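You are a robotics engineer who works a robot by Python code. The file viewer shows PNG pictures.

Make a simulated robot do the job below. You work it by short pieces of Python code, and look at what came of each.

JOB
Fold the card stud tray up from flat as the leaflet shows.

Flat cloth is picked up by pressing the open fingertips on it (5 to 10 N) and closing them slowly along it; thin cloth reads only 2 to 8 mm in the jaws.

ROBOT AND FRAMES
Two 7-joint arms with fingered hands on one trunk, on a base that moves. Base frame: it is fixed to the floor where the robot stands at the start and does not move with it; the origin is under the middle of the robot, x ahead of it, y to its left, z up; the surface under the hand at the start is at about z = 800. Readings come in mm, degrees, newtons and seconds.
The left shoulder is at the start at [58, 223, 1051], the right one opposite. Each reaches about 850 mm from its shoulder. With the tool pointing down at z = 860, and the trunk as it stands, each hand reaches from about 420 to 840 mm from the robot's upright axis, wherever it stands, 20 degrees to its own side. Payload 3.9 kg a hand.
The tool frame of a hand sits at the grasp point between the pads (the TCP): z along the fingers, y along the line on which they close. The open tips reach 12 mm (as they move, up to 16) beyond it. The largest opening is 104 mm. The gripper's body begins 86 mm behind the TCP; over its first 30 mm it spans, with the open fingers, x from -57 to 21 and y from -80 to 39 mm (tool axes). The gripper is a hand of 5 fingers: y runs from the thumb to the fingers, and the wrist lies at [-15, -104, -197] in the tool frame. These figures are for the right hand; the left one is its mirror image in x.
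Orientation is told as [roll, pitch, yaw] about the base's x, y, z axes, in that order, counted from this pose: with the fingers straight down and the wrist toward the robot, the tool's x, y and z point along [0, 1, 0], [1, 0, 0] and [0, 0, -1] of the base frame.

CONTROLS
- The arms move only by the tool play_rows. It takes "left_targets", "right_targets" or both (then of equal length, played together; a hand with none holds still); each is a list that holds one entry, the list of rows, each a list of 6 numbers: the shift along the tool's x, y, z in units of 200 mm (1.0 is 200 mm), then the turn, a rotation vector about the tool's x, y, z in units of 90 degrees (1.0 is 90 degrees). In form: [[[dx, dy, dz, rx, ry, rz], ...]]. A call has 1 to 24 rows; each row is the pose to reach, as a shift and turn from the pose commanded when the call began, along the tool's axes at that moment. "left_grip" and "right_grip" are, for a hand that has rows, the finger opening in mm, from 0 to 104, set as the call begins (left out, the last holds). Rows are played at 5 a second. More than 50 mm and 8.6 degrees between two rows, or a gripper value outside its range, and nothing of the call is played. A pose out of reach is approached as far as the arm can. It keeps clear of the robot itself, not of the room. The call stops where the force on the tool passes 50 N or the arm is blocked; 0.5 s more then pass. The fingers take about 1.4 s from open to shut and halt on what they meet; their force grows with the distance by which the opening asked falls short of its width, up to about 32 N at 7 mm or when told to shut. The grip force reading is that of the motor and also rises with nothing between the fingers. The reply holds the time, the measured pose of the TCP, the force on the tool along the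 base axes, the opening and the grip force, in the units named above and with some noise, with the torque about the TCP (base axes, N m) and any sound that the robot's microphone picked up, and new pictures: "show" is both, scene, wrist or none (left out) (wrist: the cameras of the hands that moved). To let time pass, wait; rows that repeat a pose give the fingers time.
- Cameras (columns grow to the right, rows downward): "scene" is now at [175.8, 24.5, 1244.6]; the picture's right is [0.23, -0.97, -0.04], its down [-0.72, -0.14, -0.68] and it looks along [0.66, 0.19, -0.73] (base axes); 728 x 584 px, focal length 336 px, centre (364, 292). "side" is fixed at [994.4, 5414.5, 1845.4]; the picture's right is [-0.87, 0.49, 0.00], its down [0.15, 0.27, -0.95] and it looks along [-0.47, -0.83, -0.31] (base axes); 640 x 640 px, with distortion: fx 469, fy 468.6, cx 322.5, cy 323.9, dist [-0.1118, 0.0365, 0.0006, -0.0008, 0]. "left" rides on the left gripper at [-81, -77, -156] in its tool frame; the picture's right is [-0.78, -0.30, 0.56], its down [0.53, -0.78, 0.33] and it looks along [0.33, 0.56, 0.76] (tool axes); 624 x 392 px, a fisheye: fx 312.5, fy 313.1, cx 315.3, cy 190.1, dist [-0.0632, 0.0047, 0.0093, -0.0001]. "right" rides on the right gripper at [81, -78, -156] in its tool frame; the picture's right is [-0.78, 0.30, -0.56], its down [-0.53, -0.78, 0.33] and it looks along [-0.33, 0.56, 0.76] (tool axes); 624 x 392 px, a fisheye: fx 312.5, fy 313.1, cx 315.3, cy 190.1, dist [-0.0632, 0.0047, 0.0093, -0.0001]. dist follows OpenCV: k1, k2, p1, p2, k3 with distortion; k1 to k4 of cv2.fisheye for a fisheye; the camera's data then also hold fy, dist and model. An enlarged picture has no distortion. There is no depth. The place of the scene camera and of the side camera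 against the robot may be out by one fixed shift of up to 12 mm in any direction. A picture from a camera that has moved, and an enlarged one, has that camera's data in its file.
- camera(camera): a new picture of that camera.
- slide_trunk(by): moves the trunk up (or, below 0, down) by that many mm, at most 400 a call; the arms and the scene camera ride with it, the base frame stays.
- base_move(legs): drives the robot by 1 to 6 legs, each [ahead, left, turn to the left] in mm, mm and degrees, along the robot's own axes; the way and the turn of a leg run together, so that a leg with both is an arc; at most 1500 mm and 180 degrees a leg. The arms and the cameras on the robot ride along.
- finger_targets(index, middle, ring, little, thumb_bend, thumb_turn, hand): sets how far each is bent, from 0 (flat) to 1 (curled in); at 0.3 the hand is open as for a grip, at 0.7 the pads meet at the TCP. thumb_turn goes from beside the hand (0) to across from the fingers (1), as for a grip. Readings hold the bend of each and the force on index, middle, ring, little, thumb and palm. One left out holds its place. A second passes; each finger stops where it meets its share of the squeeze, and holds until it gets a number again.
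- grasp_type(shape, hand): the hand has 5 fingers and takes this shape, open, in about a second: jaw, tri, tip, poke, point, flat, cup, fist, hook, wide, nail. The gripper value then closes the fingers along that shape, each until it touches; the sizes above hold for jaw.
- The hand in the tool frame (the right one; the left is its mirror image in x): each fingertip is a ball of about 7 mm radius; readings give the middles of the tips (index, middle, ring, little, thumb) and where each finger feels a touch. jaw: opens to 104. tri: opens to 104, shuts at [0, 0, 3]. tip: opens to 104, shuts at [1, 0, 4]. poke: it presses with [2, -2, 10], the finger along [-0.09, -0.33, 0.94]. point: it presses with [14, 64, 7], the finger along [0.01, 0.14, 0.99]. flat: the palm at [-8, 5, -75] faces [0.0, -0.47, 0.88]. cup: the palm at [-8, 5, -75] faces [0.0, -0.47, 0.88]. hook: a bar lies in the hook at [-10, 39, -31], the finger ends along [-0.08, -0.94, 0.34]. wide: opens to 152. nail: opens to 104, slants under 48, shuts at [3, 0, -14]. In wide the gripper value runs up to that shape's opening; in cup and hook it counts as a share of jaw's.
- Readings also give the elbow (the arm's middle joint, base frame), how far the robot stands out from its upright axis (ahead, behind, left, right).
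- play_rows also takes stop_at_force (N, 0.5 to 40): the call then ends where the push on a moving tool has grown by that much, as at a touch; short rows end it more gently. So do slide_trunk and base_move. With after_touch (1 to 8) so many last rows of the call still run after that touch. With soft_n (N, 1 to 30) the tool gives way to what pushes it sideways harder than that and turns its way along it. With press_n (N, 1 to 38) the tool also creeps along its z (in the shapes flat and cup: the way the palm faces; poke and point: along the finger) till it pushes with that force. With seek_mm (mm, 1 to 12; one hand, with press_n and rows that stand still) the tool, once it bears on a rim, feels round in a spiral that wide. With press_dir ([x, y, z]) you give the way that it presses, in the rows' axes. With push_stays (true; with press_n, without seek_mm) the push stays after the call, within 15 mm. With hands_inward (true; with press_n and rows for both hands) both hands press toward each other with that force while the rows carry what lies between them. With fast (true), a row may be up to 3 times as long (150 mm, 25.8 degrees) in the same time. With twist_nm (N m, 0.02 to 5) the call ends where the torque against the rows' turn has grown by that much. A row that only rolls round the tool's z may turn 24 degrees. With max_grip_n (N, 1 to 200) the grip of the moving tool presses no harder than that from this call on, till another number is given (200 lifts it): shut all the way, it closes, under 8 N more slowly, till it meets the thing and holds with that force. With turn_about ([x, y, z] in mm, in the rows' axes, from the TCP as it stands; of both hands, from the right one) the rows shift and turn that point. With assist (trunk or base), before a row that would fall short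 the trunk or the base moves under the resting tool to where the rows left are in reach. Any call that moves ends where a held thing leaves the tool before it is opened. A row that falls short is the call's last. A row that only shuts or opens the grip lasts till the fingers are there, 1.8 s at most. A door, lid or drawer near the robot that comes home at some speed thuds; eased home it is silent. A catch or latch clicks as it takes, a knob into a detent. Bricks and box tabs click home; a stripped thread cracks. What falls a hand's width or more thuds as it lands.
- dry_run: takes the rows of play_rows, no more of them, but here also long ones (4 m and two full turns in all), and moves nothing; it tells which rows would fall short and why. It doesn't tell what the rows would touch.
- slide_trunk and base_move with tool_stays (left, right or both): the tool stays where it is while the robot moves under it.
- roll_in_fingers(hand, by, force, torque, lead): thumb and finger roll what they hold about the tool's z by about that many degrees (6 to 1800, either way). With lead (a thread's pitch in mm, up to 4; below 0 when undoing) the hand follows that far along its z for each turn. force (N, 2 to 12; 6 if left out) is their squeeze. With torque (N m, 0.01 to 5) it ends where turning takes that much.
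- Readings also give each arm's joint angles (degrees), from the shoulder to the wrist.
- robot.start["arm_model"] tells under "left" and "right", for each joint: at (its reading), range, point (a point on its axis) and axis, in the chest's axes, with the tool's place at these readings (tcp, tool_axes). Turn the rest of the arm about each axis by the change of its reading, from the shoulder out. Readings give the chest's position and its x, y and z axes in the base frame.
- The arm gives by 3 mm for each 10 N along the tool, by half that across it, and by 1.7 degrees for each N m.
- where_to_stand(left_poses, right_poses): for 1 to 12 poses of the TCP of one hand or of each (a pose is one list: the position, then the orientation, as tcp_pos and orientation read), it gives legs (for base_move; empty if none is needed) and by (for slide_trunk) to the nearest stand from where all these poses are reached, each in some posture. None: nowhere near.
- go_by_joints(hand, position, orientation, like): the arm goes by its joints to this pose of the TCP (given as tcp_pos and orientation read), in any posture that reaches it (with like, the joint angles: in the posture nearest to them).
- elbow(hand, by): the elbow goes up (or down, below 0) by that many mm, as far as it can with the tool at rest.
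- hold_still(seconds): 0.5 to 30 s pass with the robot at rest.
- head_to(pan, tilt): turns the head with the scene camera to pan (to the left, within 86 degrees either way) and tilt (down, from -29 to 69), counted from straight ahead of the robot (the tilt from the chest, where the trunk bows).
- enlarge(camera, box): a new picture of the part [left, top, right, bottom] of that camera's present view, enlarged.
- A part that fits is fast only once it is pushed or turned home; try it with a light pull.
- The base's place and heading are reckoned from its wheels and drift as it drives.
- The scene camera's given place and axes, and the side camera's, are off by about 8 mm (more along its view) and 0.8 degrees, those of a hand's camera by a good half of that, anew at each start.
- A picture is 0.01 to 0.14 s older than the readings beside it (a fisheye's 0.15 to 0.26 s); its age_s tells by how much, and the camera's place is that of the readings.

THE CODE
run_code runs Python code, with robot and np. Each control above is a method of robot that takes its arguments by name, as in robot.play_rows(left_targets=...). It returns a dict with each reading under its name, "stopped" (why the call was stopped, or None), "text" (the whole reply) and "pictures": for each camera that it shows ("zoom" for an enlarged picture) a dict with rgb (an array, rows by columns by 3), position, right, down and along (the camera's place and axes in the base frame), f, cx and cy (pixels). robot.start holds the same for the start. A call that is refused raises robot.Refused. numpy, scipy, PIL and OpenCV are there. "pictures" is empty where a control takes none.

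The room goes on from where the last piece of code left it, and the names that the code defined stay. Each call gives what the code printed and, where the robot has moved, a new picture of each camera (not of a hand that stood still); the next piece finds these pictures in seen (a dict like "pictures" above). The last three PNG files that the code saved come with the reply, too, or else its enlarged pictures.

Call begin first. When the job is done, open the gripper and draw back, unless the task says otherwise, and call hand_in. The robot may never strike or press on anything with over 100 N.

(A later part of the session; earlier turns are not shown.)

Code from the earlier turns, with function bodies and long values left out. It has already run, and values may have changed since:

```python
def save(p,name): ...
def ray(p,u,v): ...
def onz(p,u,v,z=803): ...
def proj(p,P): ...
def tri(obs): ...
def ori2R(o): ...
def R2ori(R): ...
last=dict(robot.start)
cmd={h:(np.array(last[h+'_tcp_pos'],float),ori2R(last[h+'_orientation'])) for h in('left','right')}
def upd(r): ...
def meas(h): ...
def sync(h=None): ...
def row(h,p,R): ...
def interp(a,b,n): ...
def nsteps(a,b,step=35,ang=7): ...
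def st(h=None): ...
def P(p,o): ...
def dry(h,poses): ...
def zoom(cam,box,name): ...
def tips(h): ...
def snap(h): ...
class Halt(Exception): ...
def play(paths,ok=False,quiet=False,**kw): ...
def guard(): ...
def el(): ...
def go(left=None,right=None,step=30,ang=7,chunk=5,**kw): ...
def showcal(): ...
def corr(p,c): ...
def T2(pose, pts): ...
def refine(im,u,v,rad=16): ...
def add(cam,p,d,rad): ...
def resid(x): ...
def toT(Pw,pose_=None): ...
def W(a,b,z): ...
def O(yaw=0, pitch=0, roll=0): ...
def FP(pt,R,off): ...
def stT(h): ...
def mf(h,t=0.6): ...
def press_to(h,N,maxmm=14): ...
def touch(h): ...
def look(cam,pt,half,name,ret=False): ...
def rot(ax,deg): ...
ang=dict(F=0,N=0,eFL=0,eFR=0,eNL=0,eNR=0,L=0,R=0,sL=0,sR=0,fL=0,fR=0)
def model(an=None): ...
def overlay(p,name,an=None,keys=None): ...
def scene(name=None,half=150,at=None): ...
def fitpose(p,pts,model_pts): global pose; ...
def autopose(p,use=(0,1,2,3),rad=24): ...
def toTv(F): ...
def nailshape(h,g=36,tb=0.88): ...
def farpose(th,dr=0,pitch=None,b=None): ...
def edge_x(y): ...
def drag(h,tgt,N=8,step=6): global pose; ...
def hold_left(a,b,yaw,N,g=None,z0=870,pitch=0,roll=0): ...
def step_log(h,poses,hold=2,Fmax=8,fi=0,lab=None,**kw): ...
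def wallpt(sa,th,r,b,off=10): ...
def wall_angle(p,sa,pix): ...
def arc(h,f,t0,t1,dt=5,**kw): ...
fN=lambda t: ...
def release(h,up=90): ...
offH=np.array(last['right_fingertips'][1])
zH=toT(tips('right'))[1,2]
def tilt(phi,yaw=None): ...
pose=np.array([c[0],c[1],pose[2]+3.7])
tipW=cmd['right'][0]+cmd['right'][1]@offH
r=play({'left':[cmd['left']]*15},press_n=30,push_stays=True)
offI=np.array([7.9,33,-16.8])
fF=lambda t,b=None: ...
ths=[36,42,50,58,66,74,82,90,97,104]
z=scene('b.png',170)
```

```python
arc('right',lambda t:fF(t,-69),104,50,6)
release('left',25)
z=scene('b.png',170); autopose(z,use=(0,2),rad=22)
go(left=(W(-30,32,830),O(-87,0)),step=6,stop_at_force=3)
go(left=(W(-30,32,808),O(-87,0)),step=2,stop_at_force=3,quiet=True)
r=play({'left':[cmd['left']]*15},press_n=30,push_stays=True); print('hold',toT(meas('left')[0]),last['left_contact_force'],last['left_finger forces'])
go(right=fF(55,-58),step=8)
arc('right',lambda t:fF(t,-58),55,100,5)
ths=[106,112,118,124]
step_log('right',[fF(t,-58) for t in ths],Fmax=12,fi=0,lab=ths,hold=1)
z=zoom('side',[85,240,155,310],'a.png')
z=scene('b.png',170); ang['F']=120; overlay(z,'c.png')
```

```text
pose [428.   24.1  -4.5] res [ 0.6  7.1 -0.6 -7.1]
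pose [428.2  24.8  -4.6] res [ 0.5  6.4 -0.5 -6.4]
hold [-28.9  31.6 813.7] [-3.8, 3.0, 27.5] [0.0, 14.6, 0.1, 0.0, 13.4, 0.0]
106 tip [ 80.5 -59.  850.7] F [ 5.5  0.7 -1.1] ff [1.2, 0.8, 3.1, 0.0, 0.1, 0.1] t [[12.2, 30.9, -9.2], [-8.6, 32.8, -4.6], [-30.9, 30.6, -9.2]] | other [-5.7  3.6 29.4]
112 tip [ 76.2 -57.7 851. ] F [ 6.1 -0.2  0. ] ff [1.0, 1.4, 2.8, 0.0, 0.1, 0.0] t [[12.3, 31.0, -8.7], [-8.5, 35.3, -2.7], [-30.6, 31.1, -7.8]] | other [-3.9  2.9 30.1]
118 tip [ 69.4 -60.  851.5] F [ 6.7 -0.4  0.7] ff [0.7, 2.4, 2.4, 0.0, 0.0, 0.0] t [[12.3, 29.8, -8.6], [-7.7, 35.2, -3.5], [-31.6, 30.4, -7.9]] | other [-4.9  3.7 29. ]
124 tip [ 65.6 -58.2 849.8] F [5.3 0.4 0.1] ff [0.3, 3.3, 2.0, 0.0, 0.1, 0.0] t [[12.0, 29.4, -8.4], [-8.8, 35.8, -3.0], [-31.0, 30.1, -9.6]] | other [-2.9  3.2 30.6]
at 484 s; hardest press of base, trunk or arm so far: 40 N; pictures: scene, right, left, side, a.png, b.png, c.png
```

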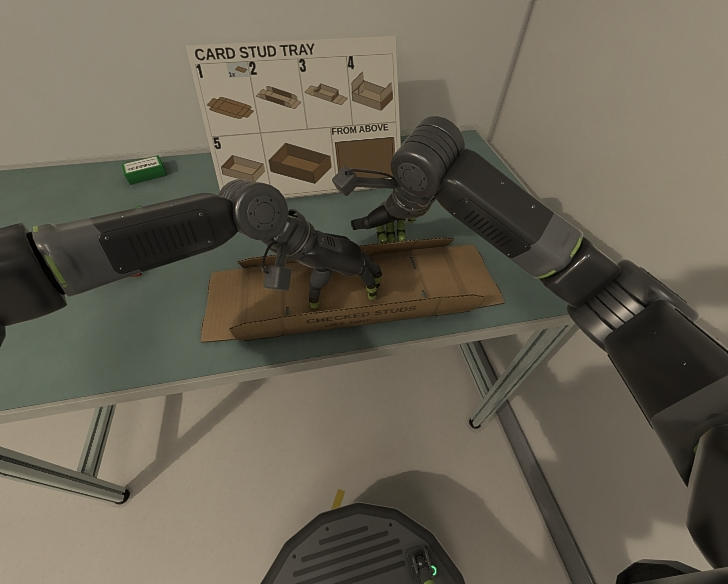

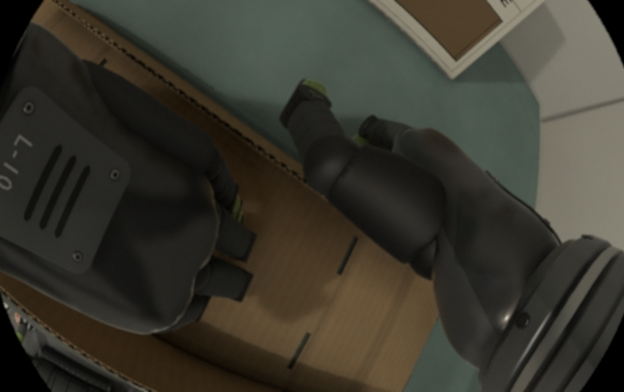

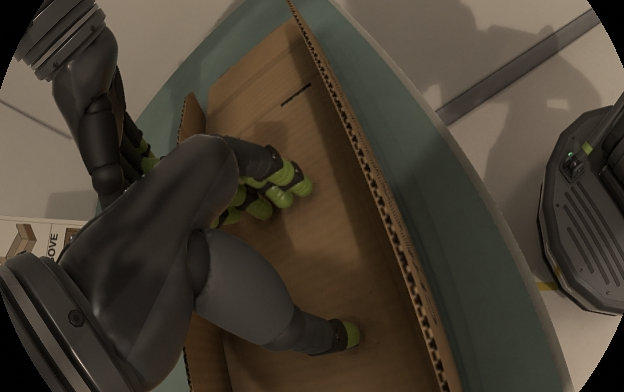

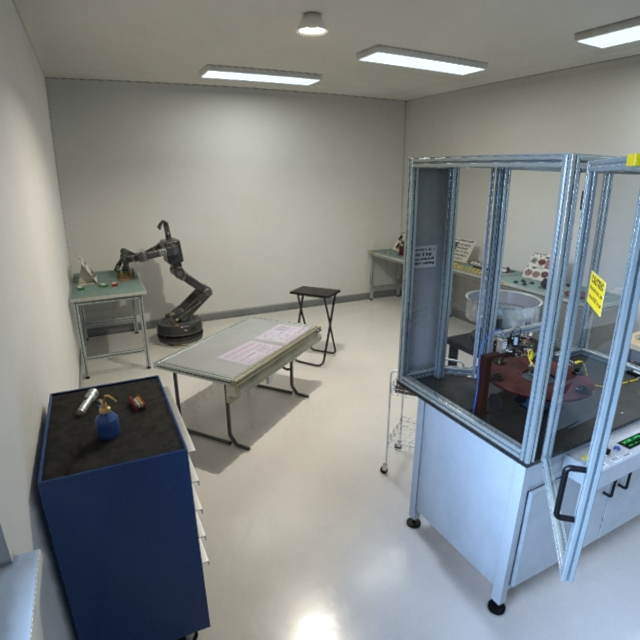

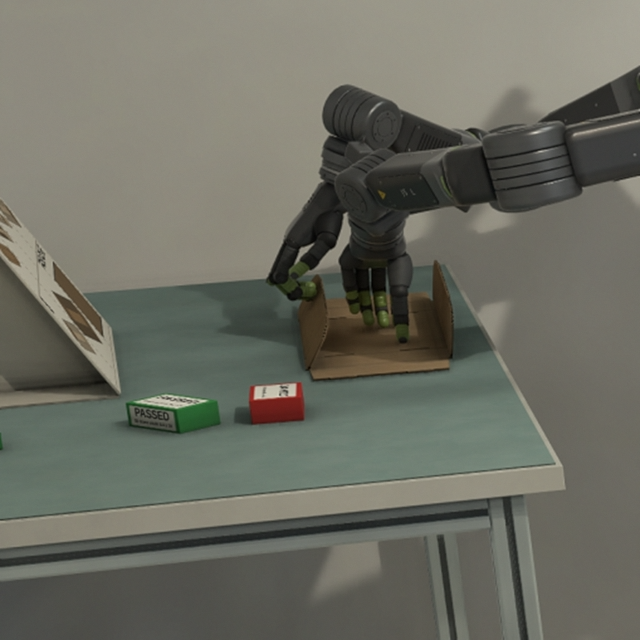

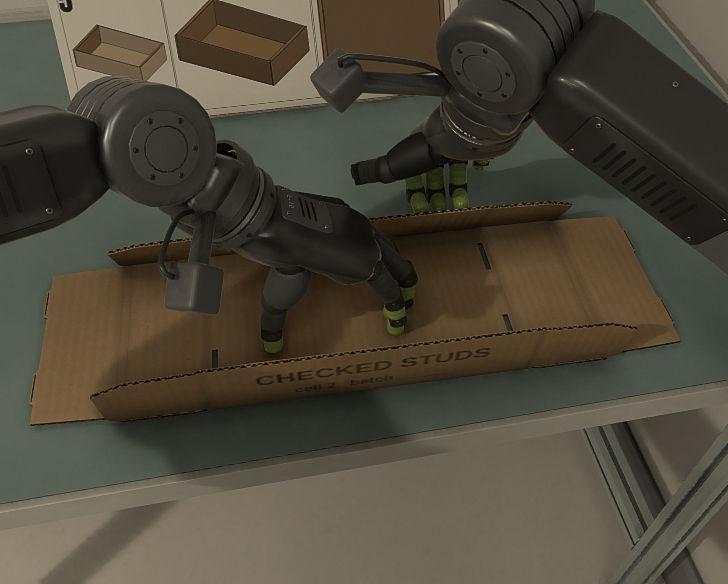

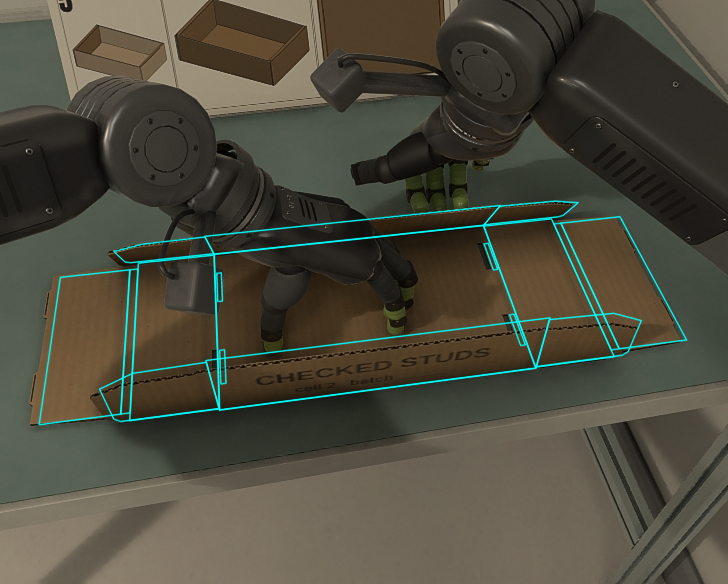

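```python
ths=[129,134]
step_log('right',[fF(t,-58) for t in ths],Fmax=12,fi=0,lab=ths,hold=1)
upd(robot.hold_still(seconds=1.5))
z1=scene('c.png',170)
arc('right',lambda t:fF(t,-58),134,75,6)
go(right=FP(W(125,-65,900),O(0,-15),offI),step=15)
go(right=FP(W(100,-170,940),O(0,0),offI),chunk=3); el()
release('left',100)
go(left=(W(-10,200,940),O(-60)),chunk=3); el()
z=scene('b.png',170)
pose[1]+=5
autopose(z,use=(0,2),rad=22); ang['F']=92; ang['N']=86; overlay(z,'a.png')
```

```text
129 tip [ 60.3 -59.6 848.8] F [6.2 0.6 2.1] ff [0.2, 4.7, 1.6, 0.1, 0.1, 0.1] t [[-8.8, 34.8, -3.9], [-32.0, 29.3, -9.2]] | other [-3.1  3.2 28.4]
134 tip [ 57.  -59.6 847.8] F [ 7.  -0.6  2.8] ff [0.0, 6.4, 0.6, 0.0, 0.0, 0.1] t [[-8.8, 34.8, -4.5], [-32.3, 29.7, -7.4]] | other [-4.   3.5 30.2]
elbows [273.7, 425.4, 1059.5] [154.5, -319.0, 986.4] rightmost -404 chest [-87.1, 139.1, 1099.3]
elbows [210.2, 560.2, 1136.3] [151.4, -319.8, 989.1] rightmost -403 chest [-84.9, 138.8, 1099.4]
pose [429.   30.6  -4.6] res [ 0.   0.4 -0.  -0.4]
pose [429.   30.6  -4.6] res [ 0.   0.4 -0.  -0.4]
at 498 s; hardest press of base, trunk or arm so far: 40 N; pictures: scene, right, left, side, c.png, b.png, a.png
```

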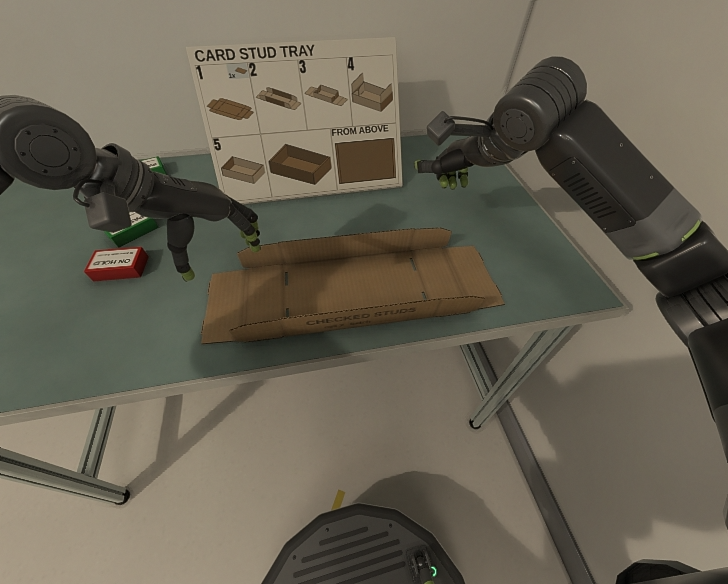

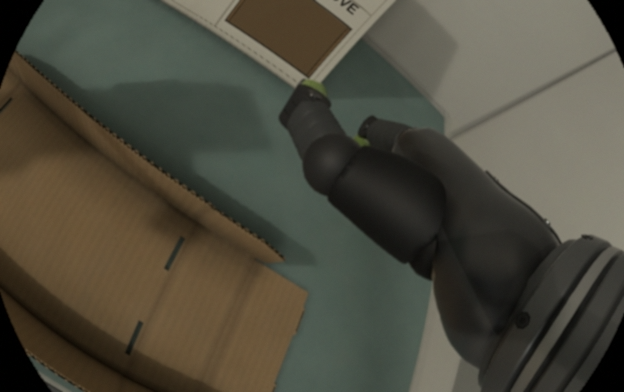

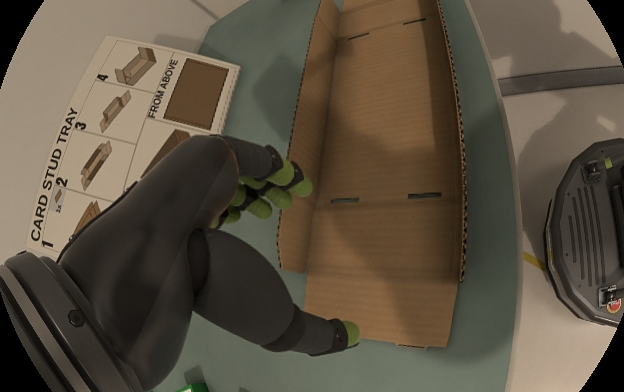

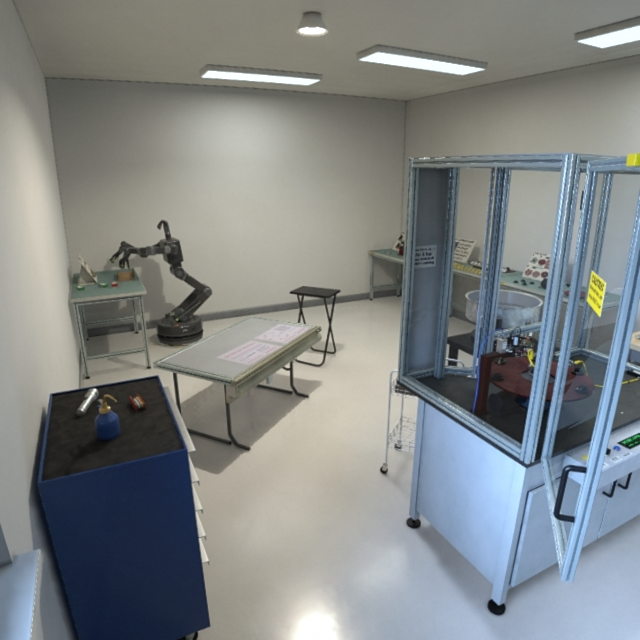

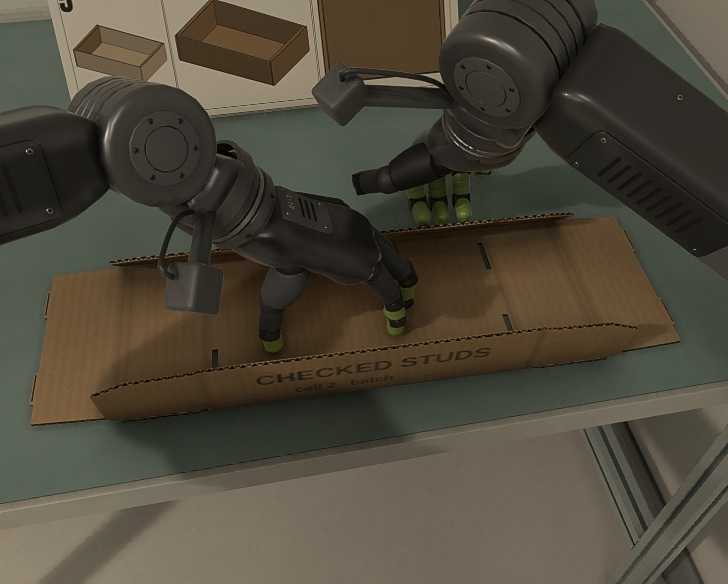

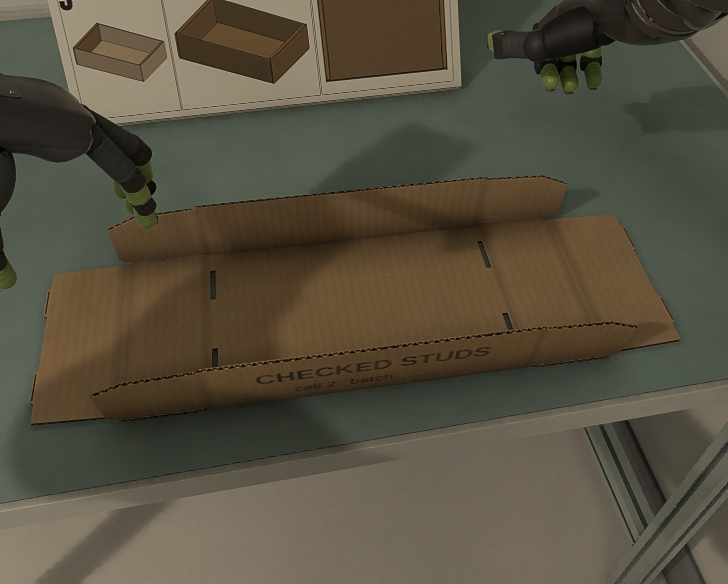

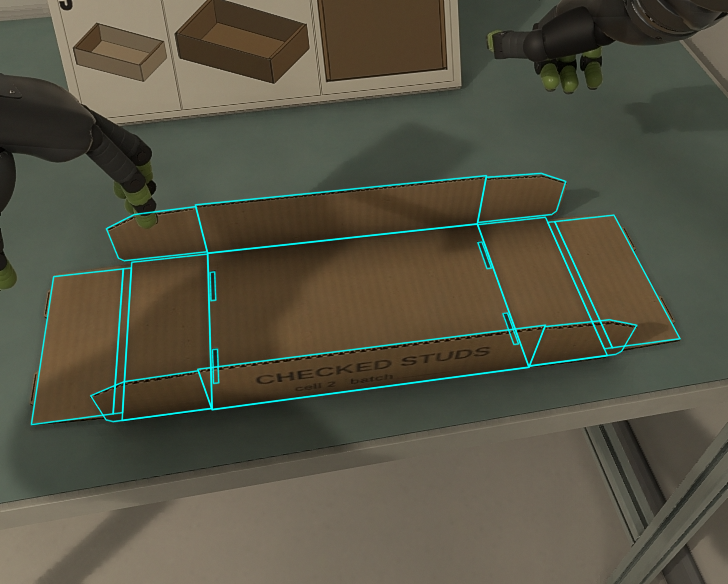

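```python
zl0=look('left',W(0,60,830),130,'a.png')
upd(robot.hold_still(seconds=25))
zl=look('left',W(0,60,830),130,'b.png'); overlay(zl,'c.png')
```

```text
at 523 s; hardest press of base, trunk or arm so far: 40 N; pictures: scene, side, a.png, b.png, c.png
```

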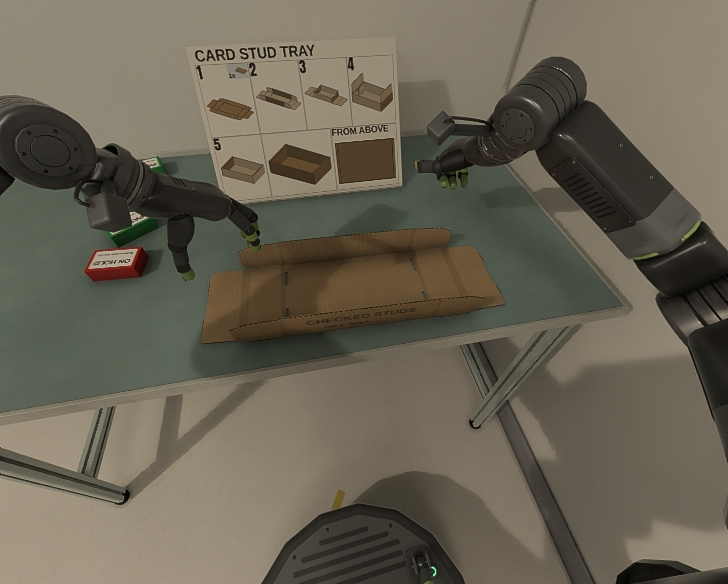

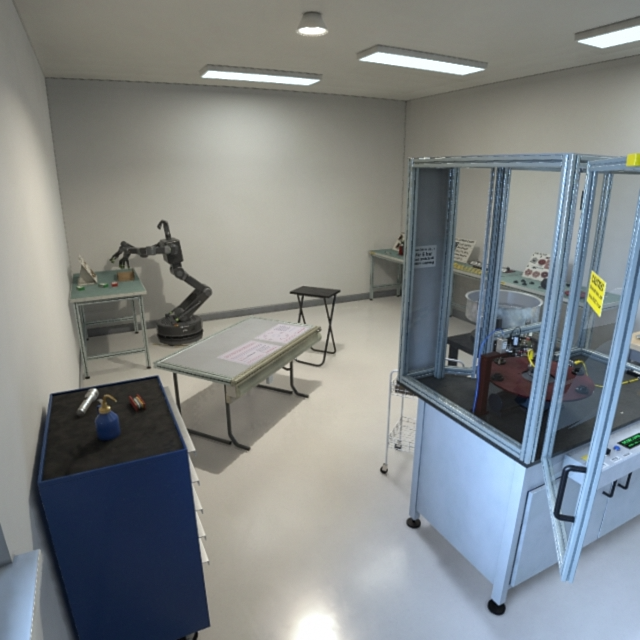

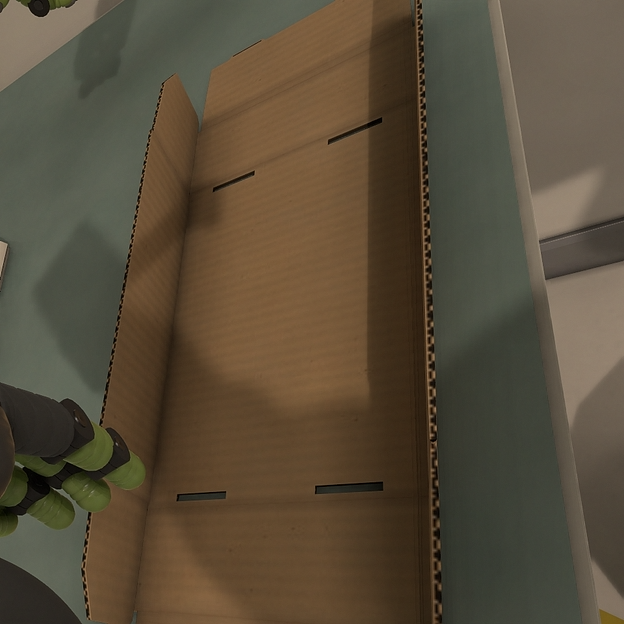

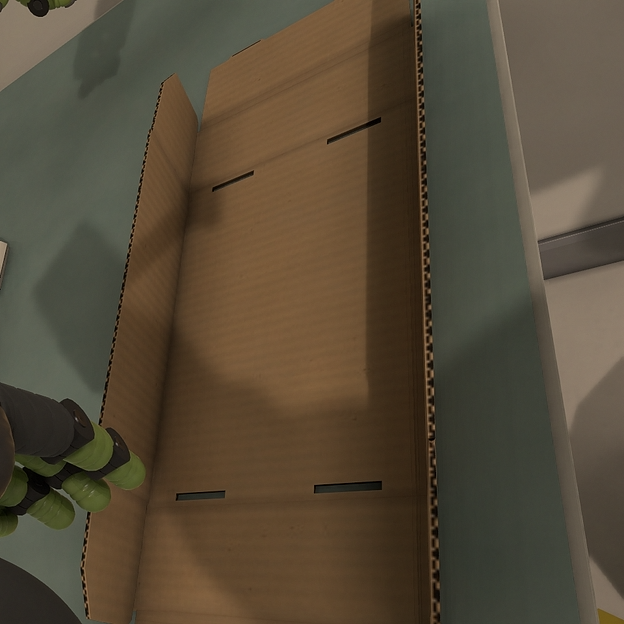

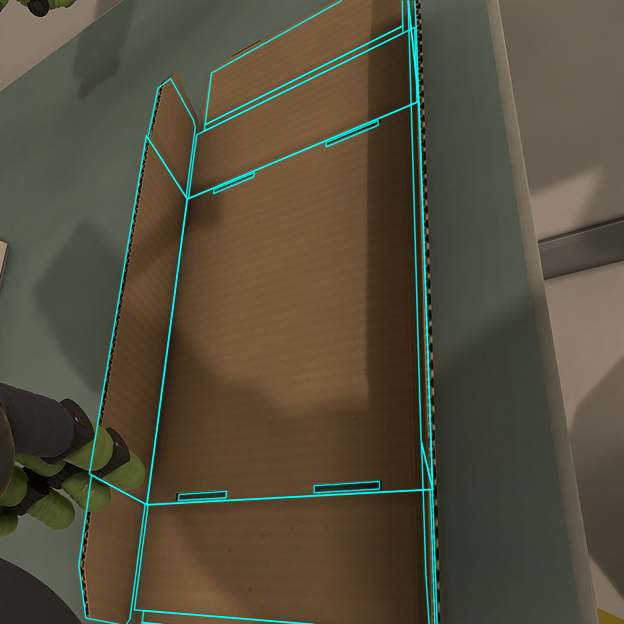

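```python
def thumbshape(h,fing=0.25,g=36):
    upd(robot.grasp_type(shape='nail',hand=h)); upd(robot.hold_still(seconds=0.8))
    play({h:[cmd[h]]*8},**{h+'_grip':g})
    if fing is not None:
        for i in range(2): upd(robot.finger_targets(hand=h,index=fing,middle=fing,ring=fing,little=fing))
    upd(robot.hold_still(seconds=0.6)); print(last[h+'_fingertips']); return np.array(last[h+'_fingertips'][4])
offTh=thumbshape('right')
hold_left(8,50,-87,30,g=85,z0=900,pitch=0); el()
Rn=O(0,32)
go(right=FP(W(-60,-110,950),O(0,20),offTh),chunk=3); el()
go(right=FP(W(-125,-65,900),Rn,offTh),chunk=3); el()
fN=lambda t:FP(wallpt(-1,t,49,-62),Rn,offTh)
go(right=fN(72),step=10,stop_at_force=3)
arc('right',fN,72,115)
ths=[120,125,129]
step_log('right',[fN(t) for t in ths],Fmax=12,fi=4,lab=ths)
upd(robot.hold_still(seconds=1))
z1=scene('c.png',170)
arc('right',fN,129,72,6)
go(right=FP(W(-125,-65,900),Rn,offTh))
zl=look('left',W(-60,0,830),130,'b.png'); ang['N']=90; overlay(zl,'a.png')
```

```text
[[7.3, 66.0, 0.0], [-11.1, 66.5, 3.2], [-27.7, 55.7, -1.0], [-41.2, 40.2, -15.9], [1.8, -25.5, -15.1]]
hold [  7.6  51.1 813.5] [-3.3, 6.1, 30.3] [0.0, 22.7, 0.0, 0.0, 7.6, 0.1] [None, [8.3, 50.1, 11.5], None, None, [-3.1, -55.9, 9.9]] [[-5.9, 49.0, 4.6], [11.2, 50.0, 4.2], [27.5, 50.2, 0.0], [42.7, 50.4, -14.2], [-0.1, -50.3, 3.2]]
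elbows [272.2, 425.9, 1046.2] [155.9, -319.2, 988.1] rightmost -403 chest [-87.4, 140.4, 1099.3]
elbows [272.8, 423.3, 1051.3] [121.6, -333.0, 959.2] rightmost -409 chest [-87.6, 140.4, 1099.3]
['right hand out of reach, approached as far as the arm can: row 2 (row 2: joint 4 at its end (1 is at the shoulder); short by 5.0 mm and 1.0 degrees)']
Traceback (most recent call last):
  File "code59", line 12, in <module>
    go(right=FP(W(-125,-65,900),Rn,offTh),chunk=3); el()
    ~~^^^^^^^^^^^^^^^^^^^^^^^^^^^^^^^^^^^^^^^^^^^^
  File "code11", line 15, in go
    r=play({h:Pp[i:i+chunk] for h,Pp in paths.items()},**kw)
  File "code10", line 20, in play
    if any('leant' in l or 'short' in l for l in extra) and not ok: raise Halt(str(extra))
                                                                    ^^^^^^^^^^^^^^^^^^^^^^
Halt: ['right hand out of reach, approached as far as the arm can: row 2 (row 2: joint 4 at its end (1 is at the shoulder); short by 5.0 mm and 1.0 degrees)']
at 544 s; hardest press of base, trunk or arm so far: 40 N; pictures: scene, right, left, side
```

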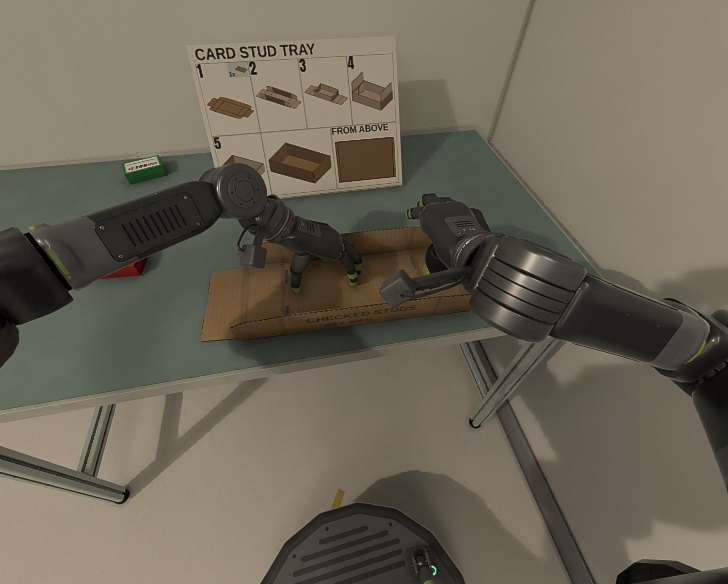

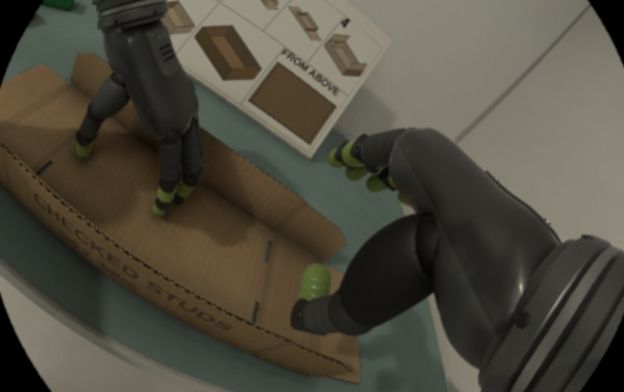

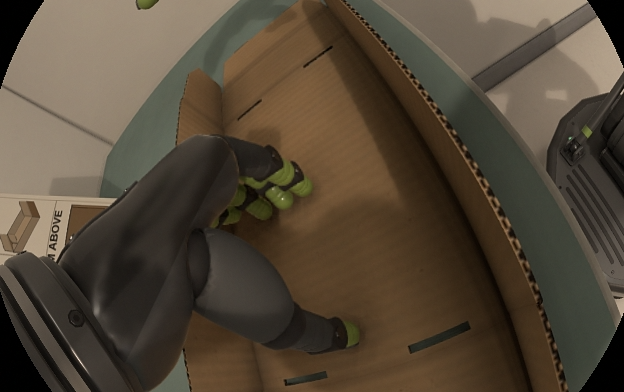

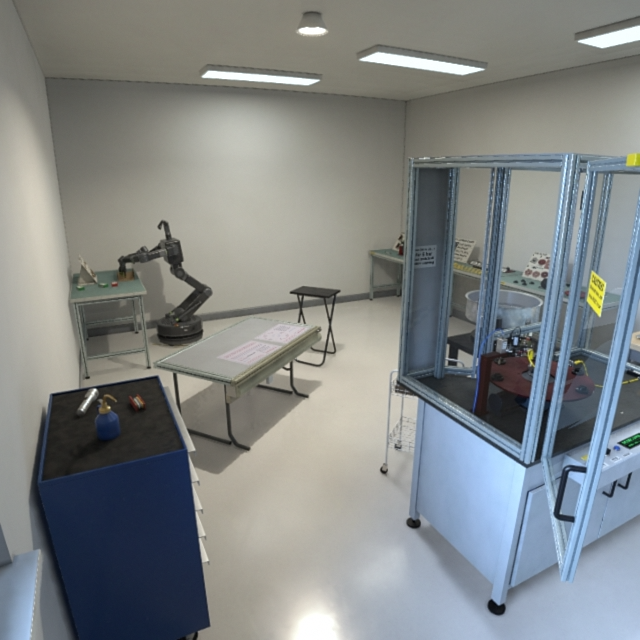

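```python
sync('right'); release('left',100)
r=upd(robot.base_move(legs=[[-70,0,0]])); sync(); print(last['robot x, y, heading']); el()
go(right=FP(W(-135,-100,930),Rn,offTh),chunk=3); el()
go(left=(W(8,140,930),O(-87)),chunk=3)
z=scene('b.png',160); autopose(z,use=(2,),rad=22) if False else None; ang['N']=85; overlay(z,'a.png')
```

```text
[-158.4, 138.8, -0.4]
elbows [202.0, 424.3, 1094.6] [40.0, -324.4, 938.0] rightmost -404 chest [-154.9, 140.0, 1099.3]
elbows [202.5, 422.6, 1091.5] [29.8, -326.6, 935.0] rightmost -407 chest [-155.3, 139.8, 1099.4]
at 551 s; hardest press of base, trunk or arm so far: 40 N; pictures: scene, right, left, side, b.png, a.png
```

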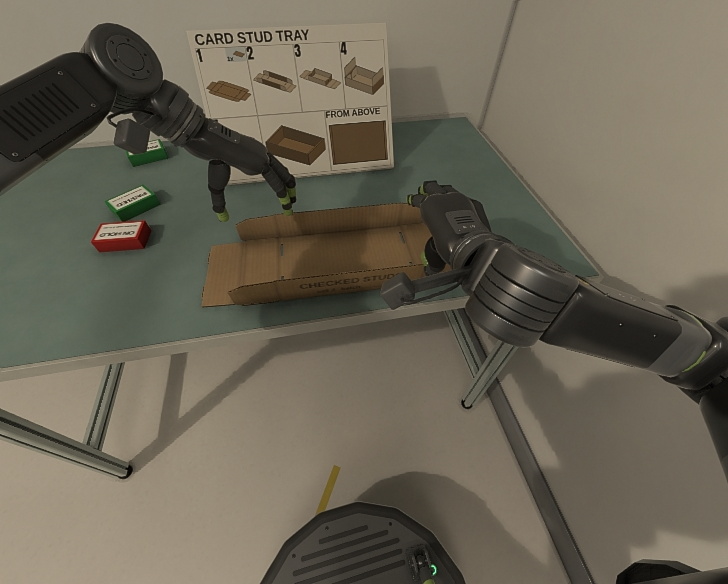

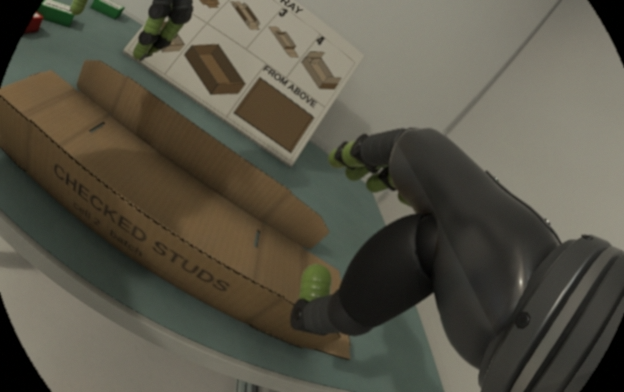

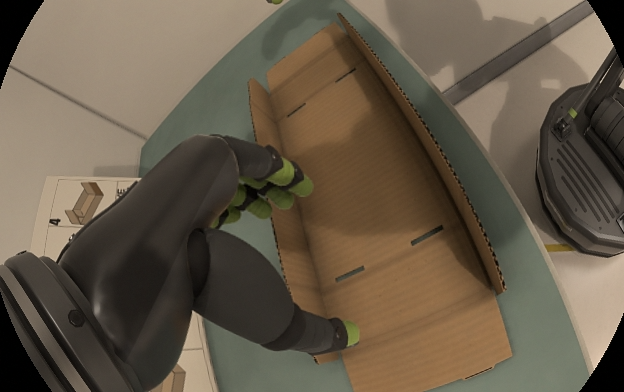

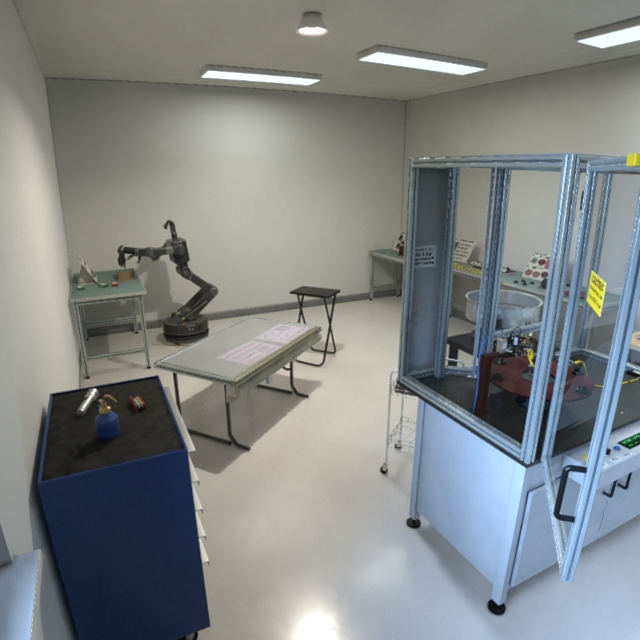

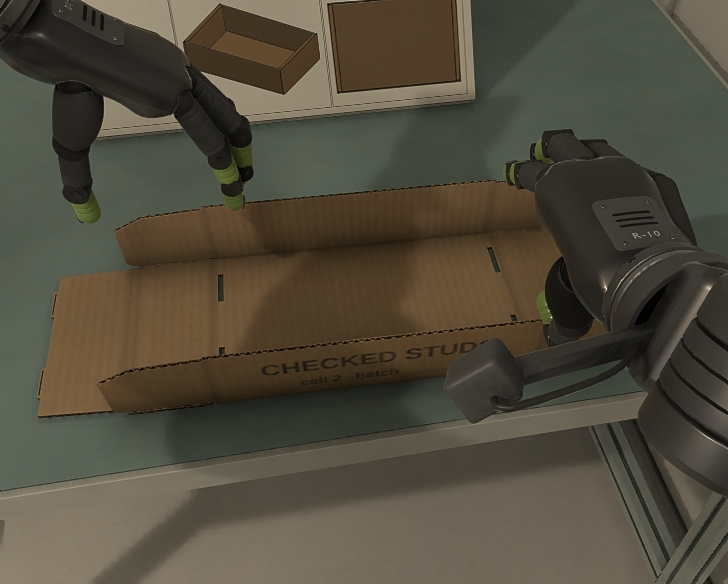

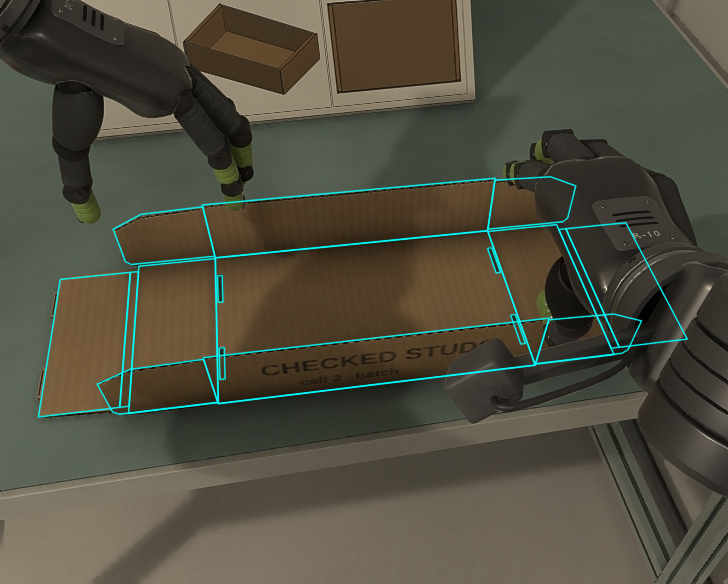

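```python
hold_left(8,50,-87,30,g=85,z0=900,pitch=0.5); el()
go(right=FP(W(-125,-65,900),Rn,offTh),chunk=3); el()
fN=lambda t:FP(wallpt(-1,t,49,-62),Rn,offTh)
go(right=fN(72),step=10,stop_at_force=3)
arc('right',fN,72,115)
ths=[120,125,129]
step_log('right',[fN(t) for t in ths],Fmax=12,fi=4,lab=ths)
upd(robot.hold_still(seconds=1))
z1=scene('c.png',170)
arc('right',fN,129,72,6)
go(right=FP(W(-125,-65,900),Rn,offTh))
release('left',100); go(left=(W(-10,200,940),O(-60)),chunk=3)
zl=look('left',W(0,60,830),130,'b.png'); ang['N']=90; overlay(zl,'a.png')
```

```text
hold [  6.3  49.7 813.9] [-1.6, 6.3, 30.8] [0.1, 15.9, 0.0, 0.0, 14.3, 0.0] [None, [8.5, 50.3, 12.1], None, None, [-3.5, -56.8, 9.3]] [[-5.9, 49.0, 4.6], [10.7, 49.2, 3.3], [27.5, 50.2, 0.0], [42.7, 50.4, -14.2], [0.4, -50.1, 2.5]]
elbows [207.8, 361.5, 1037.3] [32.0, -330.2, 934.6] rightmost -406 chest [-158.7, 138.2, 1100.2]
elbows [208.4, 357.6, 1039.7] [45.5, -297.9, 905.0] rightmost -374 chest [-158.5, 138.5, 1100.2]
120 tip [-72.9 -62.9 850.6] F [-3.4  0.3  0.1] ff [0.0, 0.0, 0.0, 0.0, 2.8, 0.0] t [[-2.6, -20.8, -7.2]] | other [-0.6  1.2 28.6]
125 tip [-69.3 -62.4 849.3] F [-3.5  0.3  0.4] ff [0.0, 0.0, 0.1, 0.0, 3.3, 0.0] t [[-2.3, -21.2, -8.3]] | other [-0.3  1.4 29. ]
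129 tip [-64.8 -62.3 848.3] F [-3.8 -0.6  0.7] ff [0.0, 0.0, 0.1, 0.1, 3.8, 0.0] t [[1.2, -21.8, -8.5]] | other [-0.4  1.4 28.5]
at 578 s; hardest press of base, trunk or arm so far: 40 N; pictures: scene, right, left, side, c.png, b.png, a.png
```

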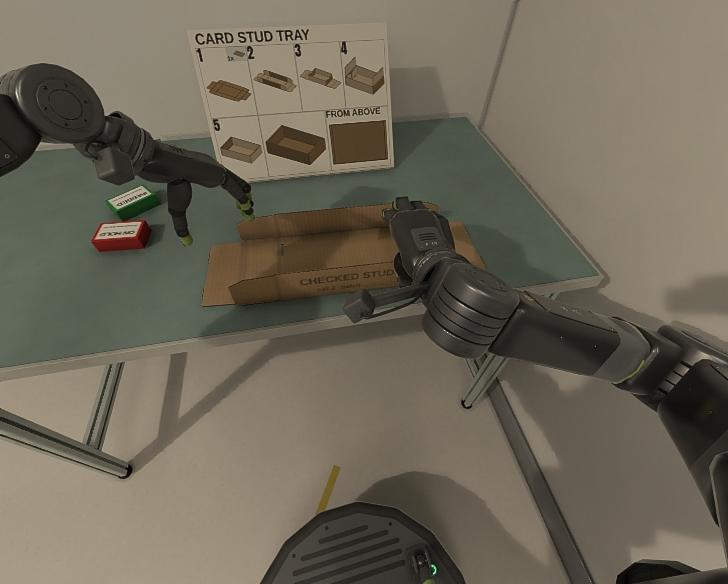

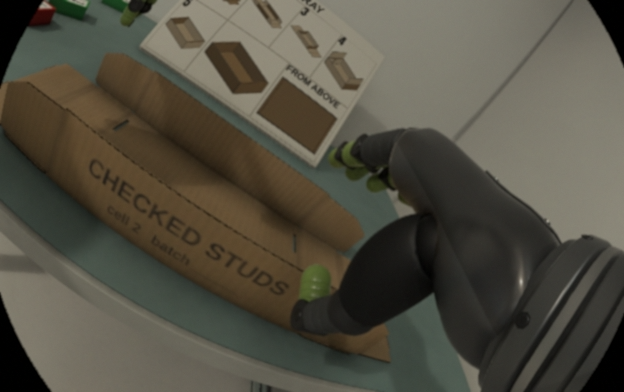

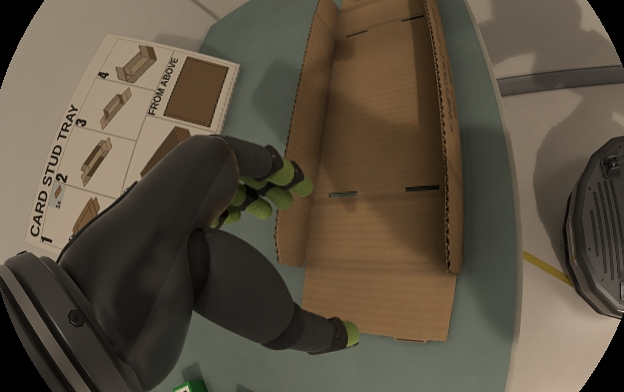

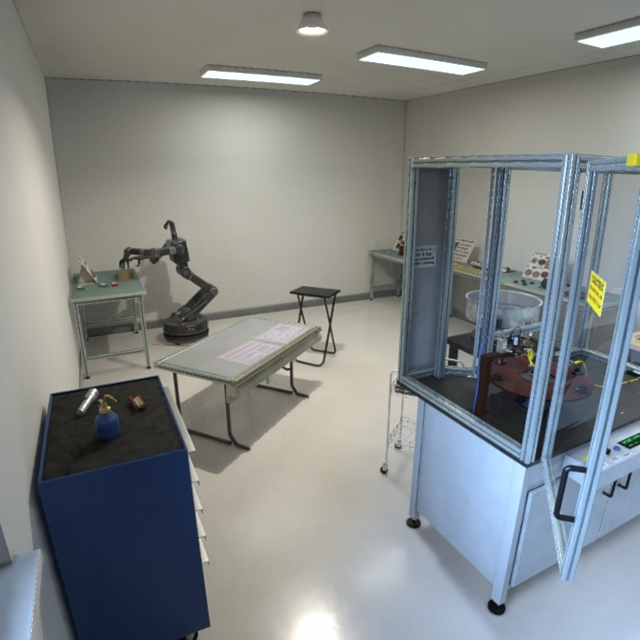

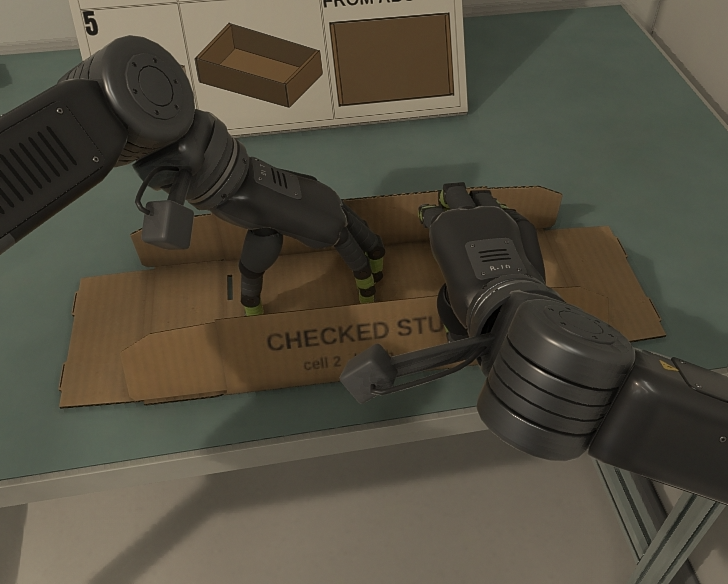

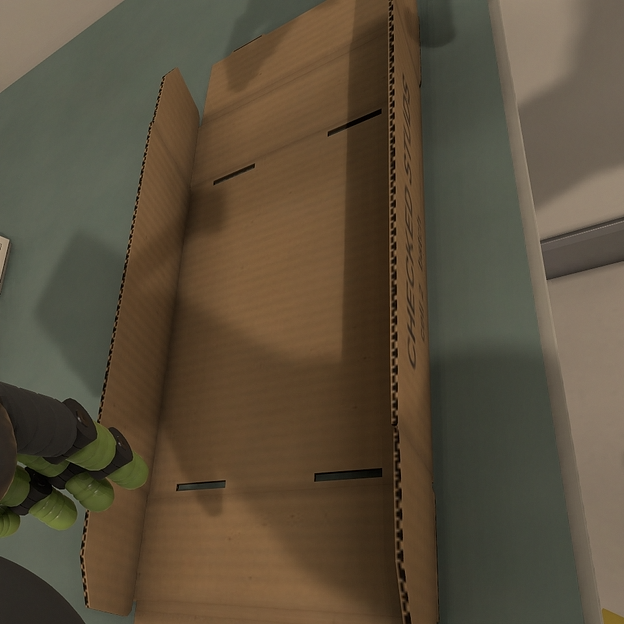

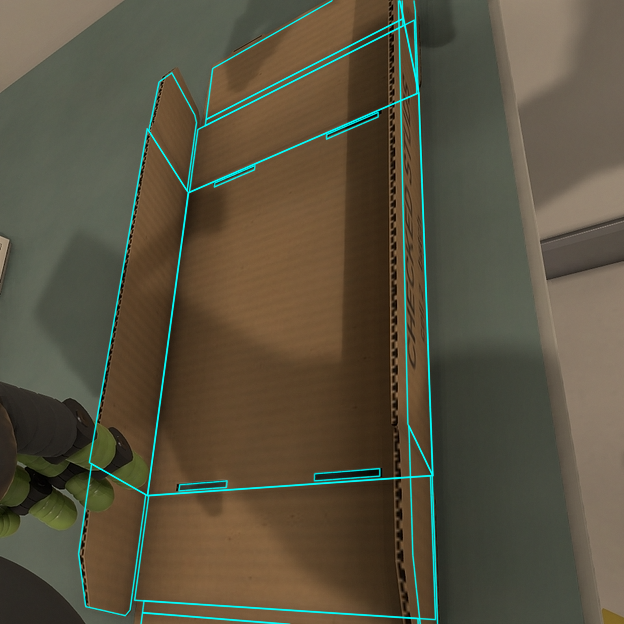

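```python
print(wall_angle(zl,-1,[(392,150),(395,400)]),wall_angle(zl,1,[(135,215),(108,390)]))
go(right=FP(W(-110,-40,930),O(0,10),offTh),chunk=3)
upd(robot.grasp_type(shape='jaw',hand='right'))
go(left=(W(-10,300,980),O(-60)),chunk=3)
go(right=(W(-78,5,905),O(0,0)),right_grip=50,chunk=3); el()
go(right=(W(-78,5,842),O(0,0)),step=8,stop_at_force=3); print(toT(tips('right')))
r=play({'right':[cmd['right']]*10},right_grip=0,max_grip_n=8); st('right'); print(r.get('right_touch'))
p,R=cmd['right']
go(right=(p+[8,90,0],R),step=5); st('right')
play({'right':[cmd['right']]*6},right_grip=50,max_grip_n=200)
p,R=cmd['right']; go(right=(p+[0,0,70],R),step=15)
r=upd(robot.base_move(legs=[[20,70,0]])); sync(); print(last['robot x, y, heading'])
pose+=[8,90,0]
go(right=(W(-40,-200,950),O(20,0)),chunk=3); el()
upd(robot.head_to(pan=-9,tilt=45))
z=scene('b.png',160); autopose(z,use=(0,2),rad=22); ang['N']=97; overlay(z,'a.png')
```

```text
[93.9, 94.2] [94.5, 96.5]
elbows [141.8, 558.8, 1118.1] [147.0, -194.7, 933.8] rightmost -270 chest [-154.3, 140.6, 1099.0]
[[ -47.9   11.9  838.1]
 [ -47.9   -4.6  838.6]
 [ -48.3  -21.   841.9]
 [ -45.   -37.4  854.3]
 [-113.2    5.5  838.4]]
R p [349.8  43.  841.9] o [ 0.  -0.2 -4.8] F [-0.3  0.1 -0.4] ff [4.9, 0.8, 1.2, 0.3, 7.2, 0.0] op 0.8 err [-1.9  1.2 -0.1]
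[[7.2, 1.5, 4.6], [-10.0, -0.3, 2.9], [-27.1, -1.2, -0.3], None, [-0.4, -2.9, 2.9]]
R p [357.7 133.2 844.5] o [ 0.  -0.2 -4.9] F [-0.2 -0.5 -0.4] ff [5.5, 0.5, 0.7, 0.0, 6.8, 0.0] op 0.2 err [-2.   1.4  2.5]
[-137.9, 210.4, -0.0]
elbows [160.8, 631.3, 1117.1] [73.1, -282.1, 1005.4] rightmost -360 chest [-135.4, 208.7, 1099.7]
pose [435.  112.2  -9.5] res [ 0.1  0.4 -0.1 -0.4]
pose [435.  112.2  -9.5] res [ 0.1  0.4 -0.1 -0.4]
at 608 s; hardest press of base, trunk or arm so far: 40 N; pictures: scene, right, left, side, b.png, a.png
```

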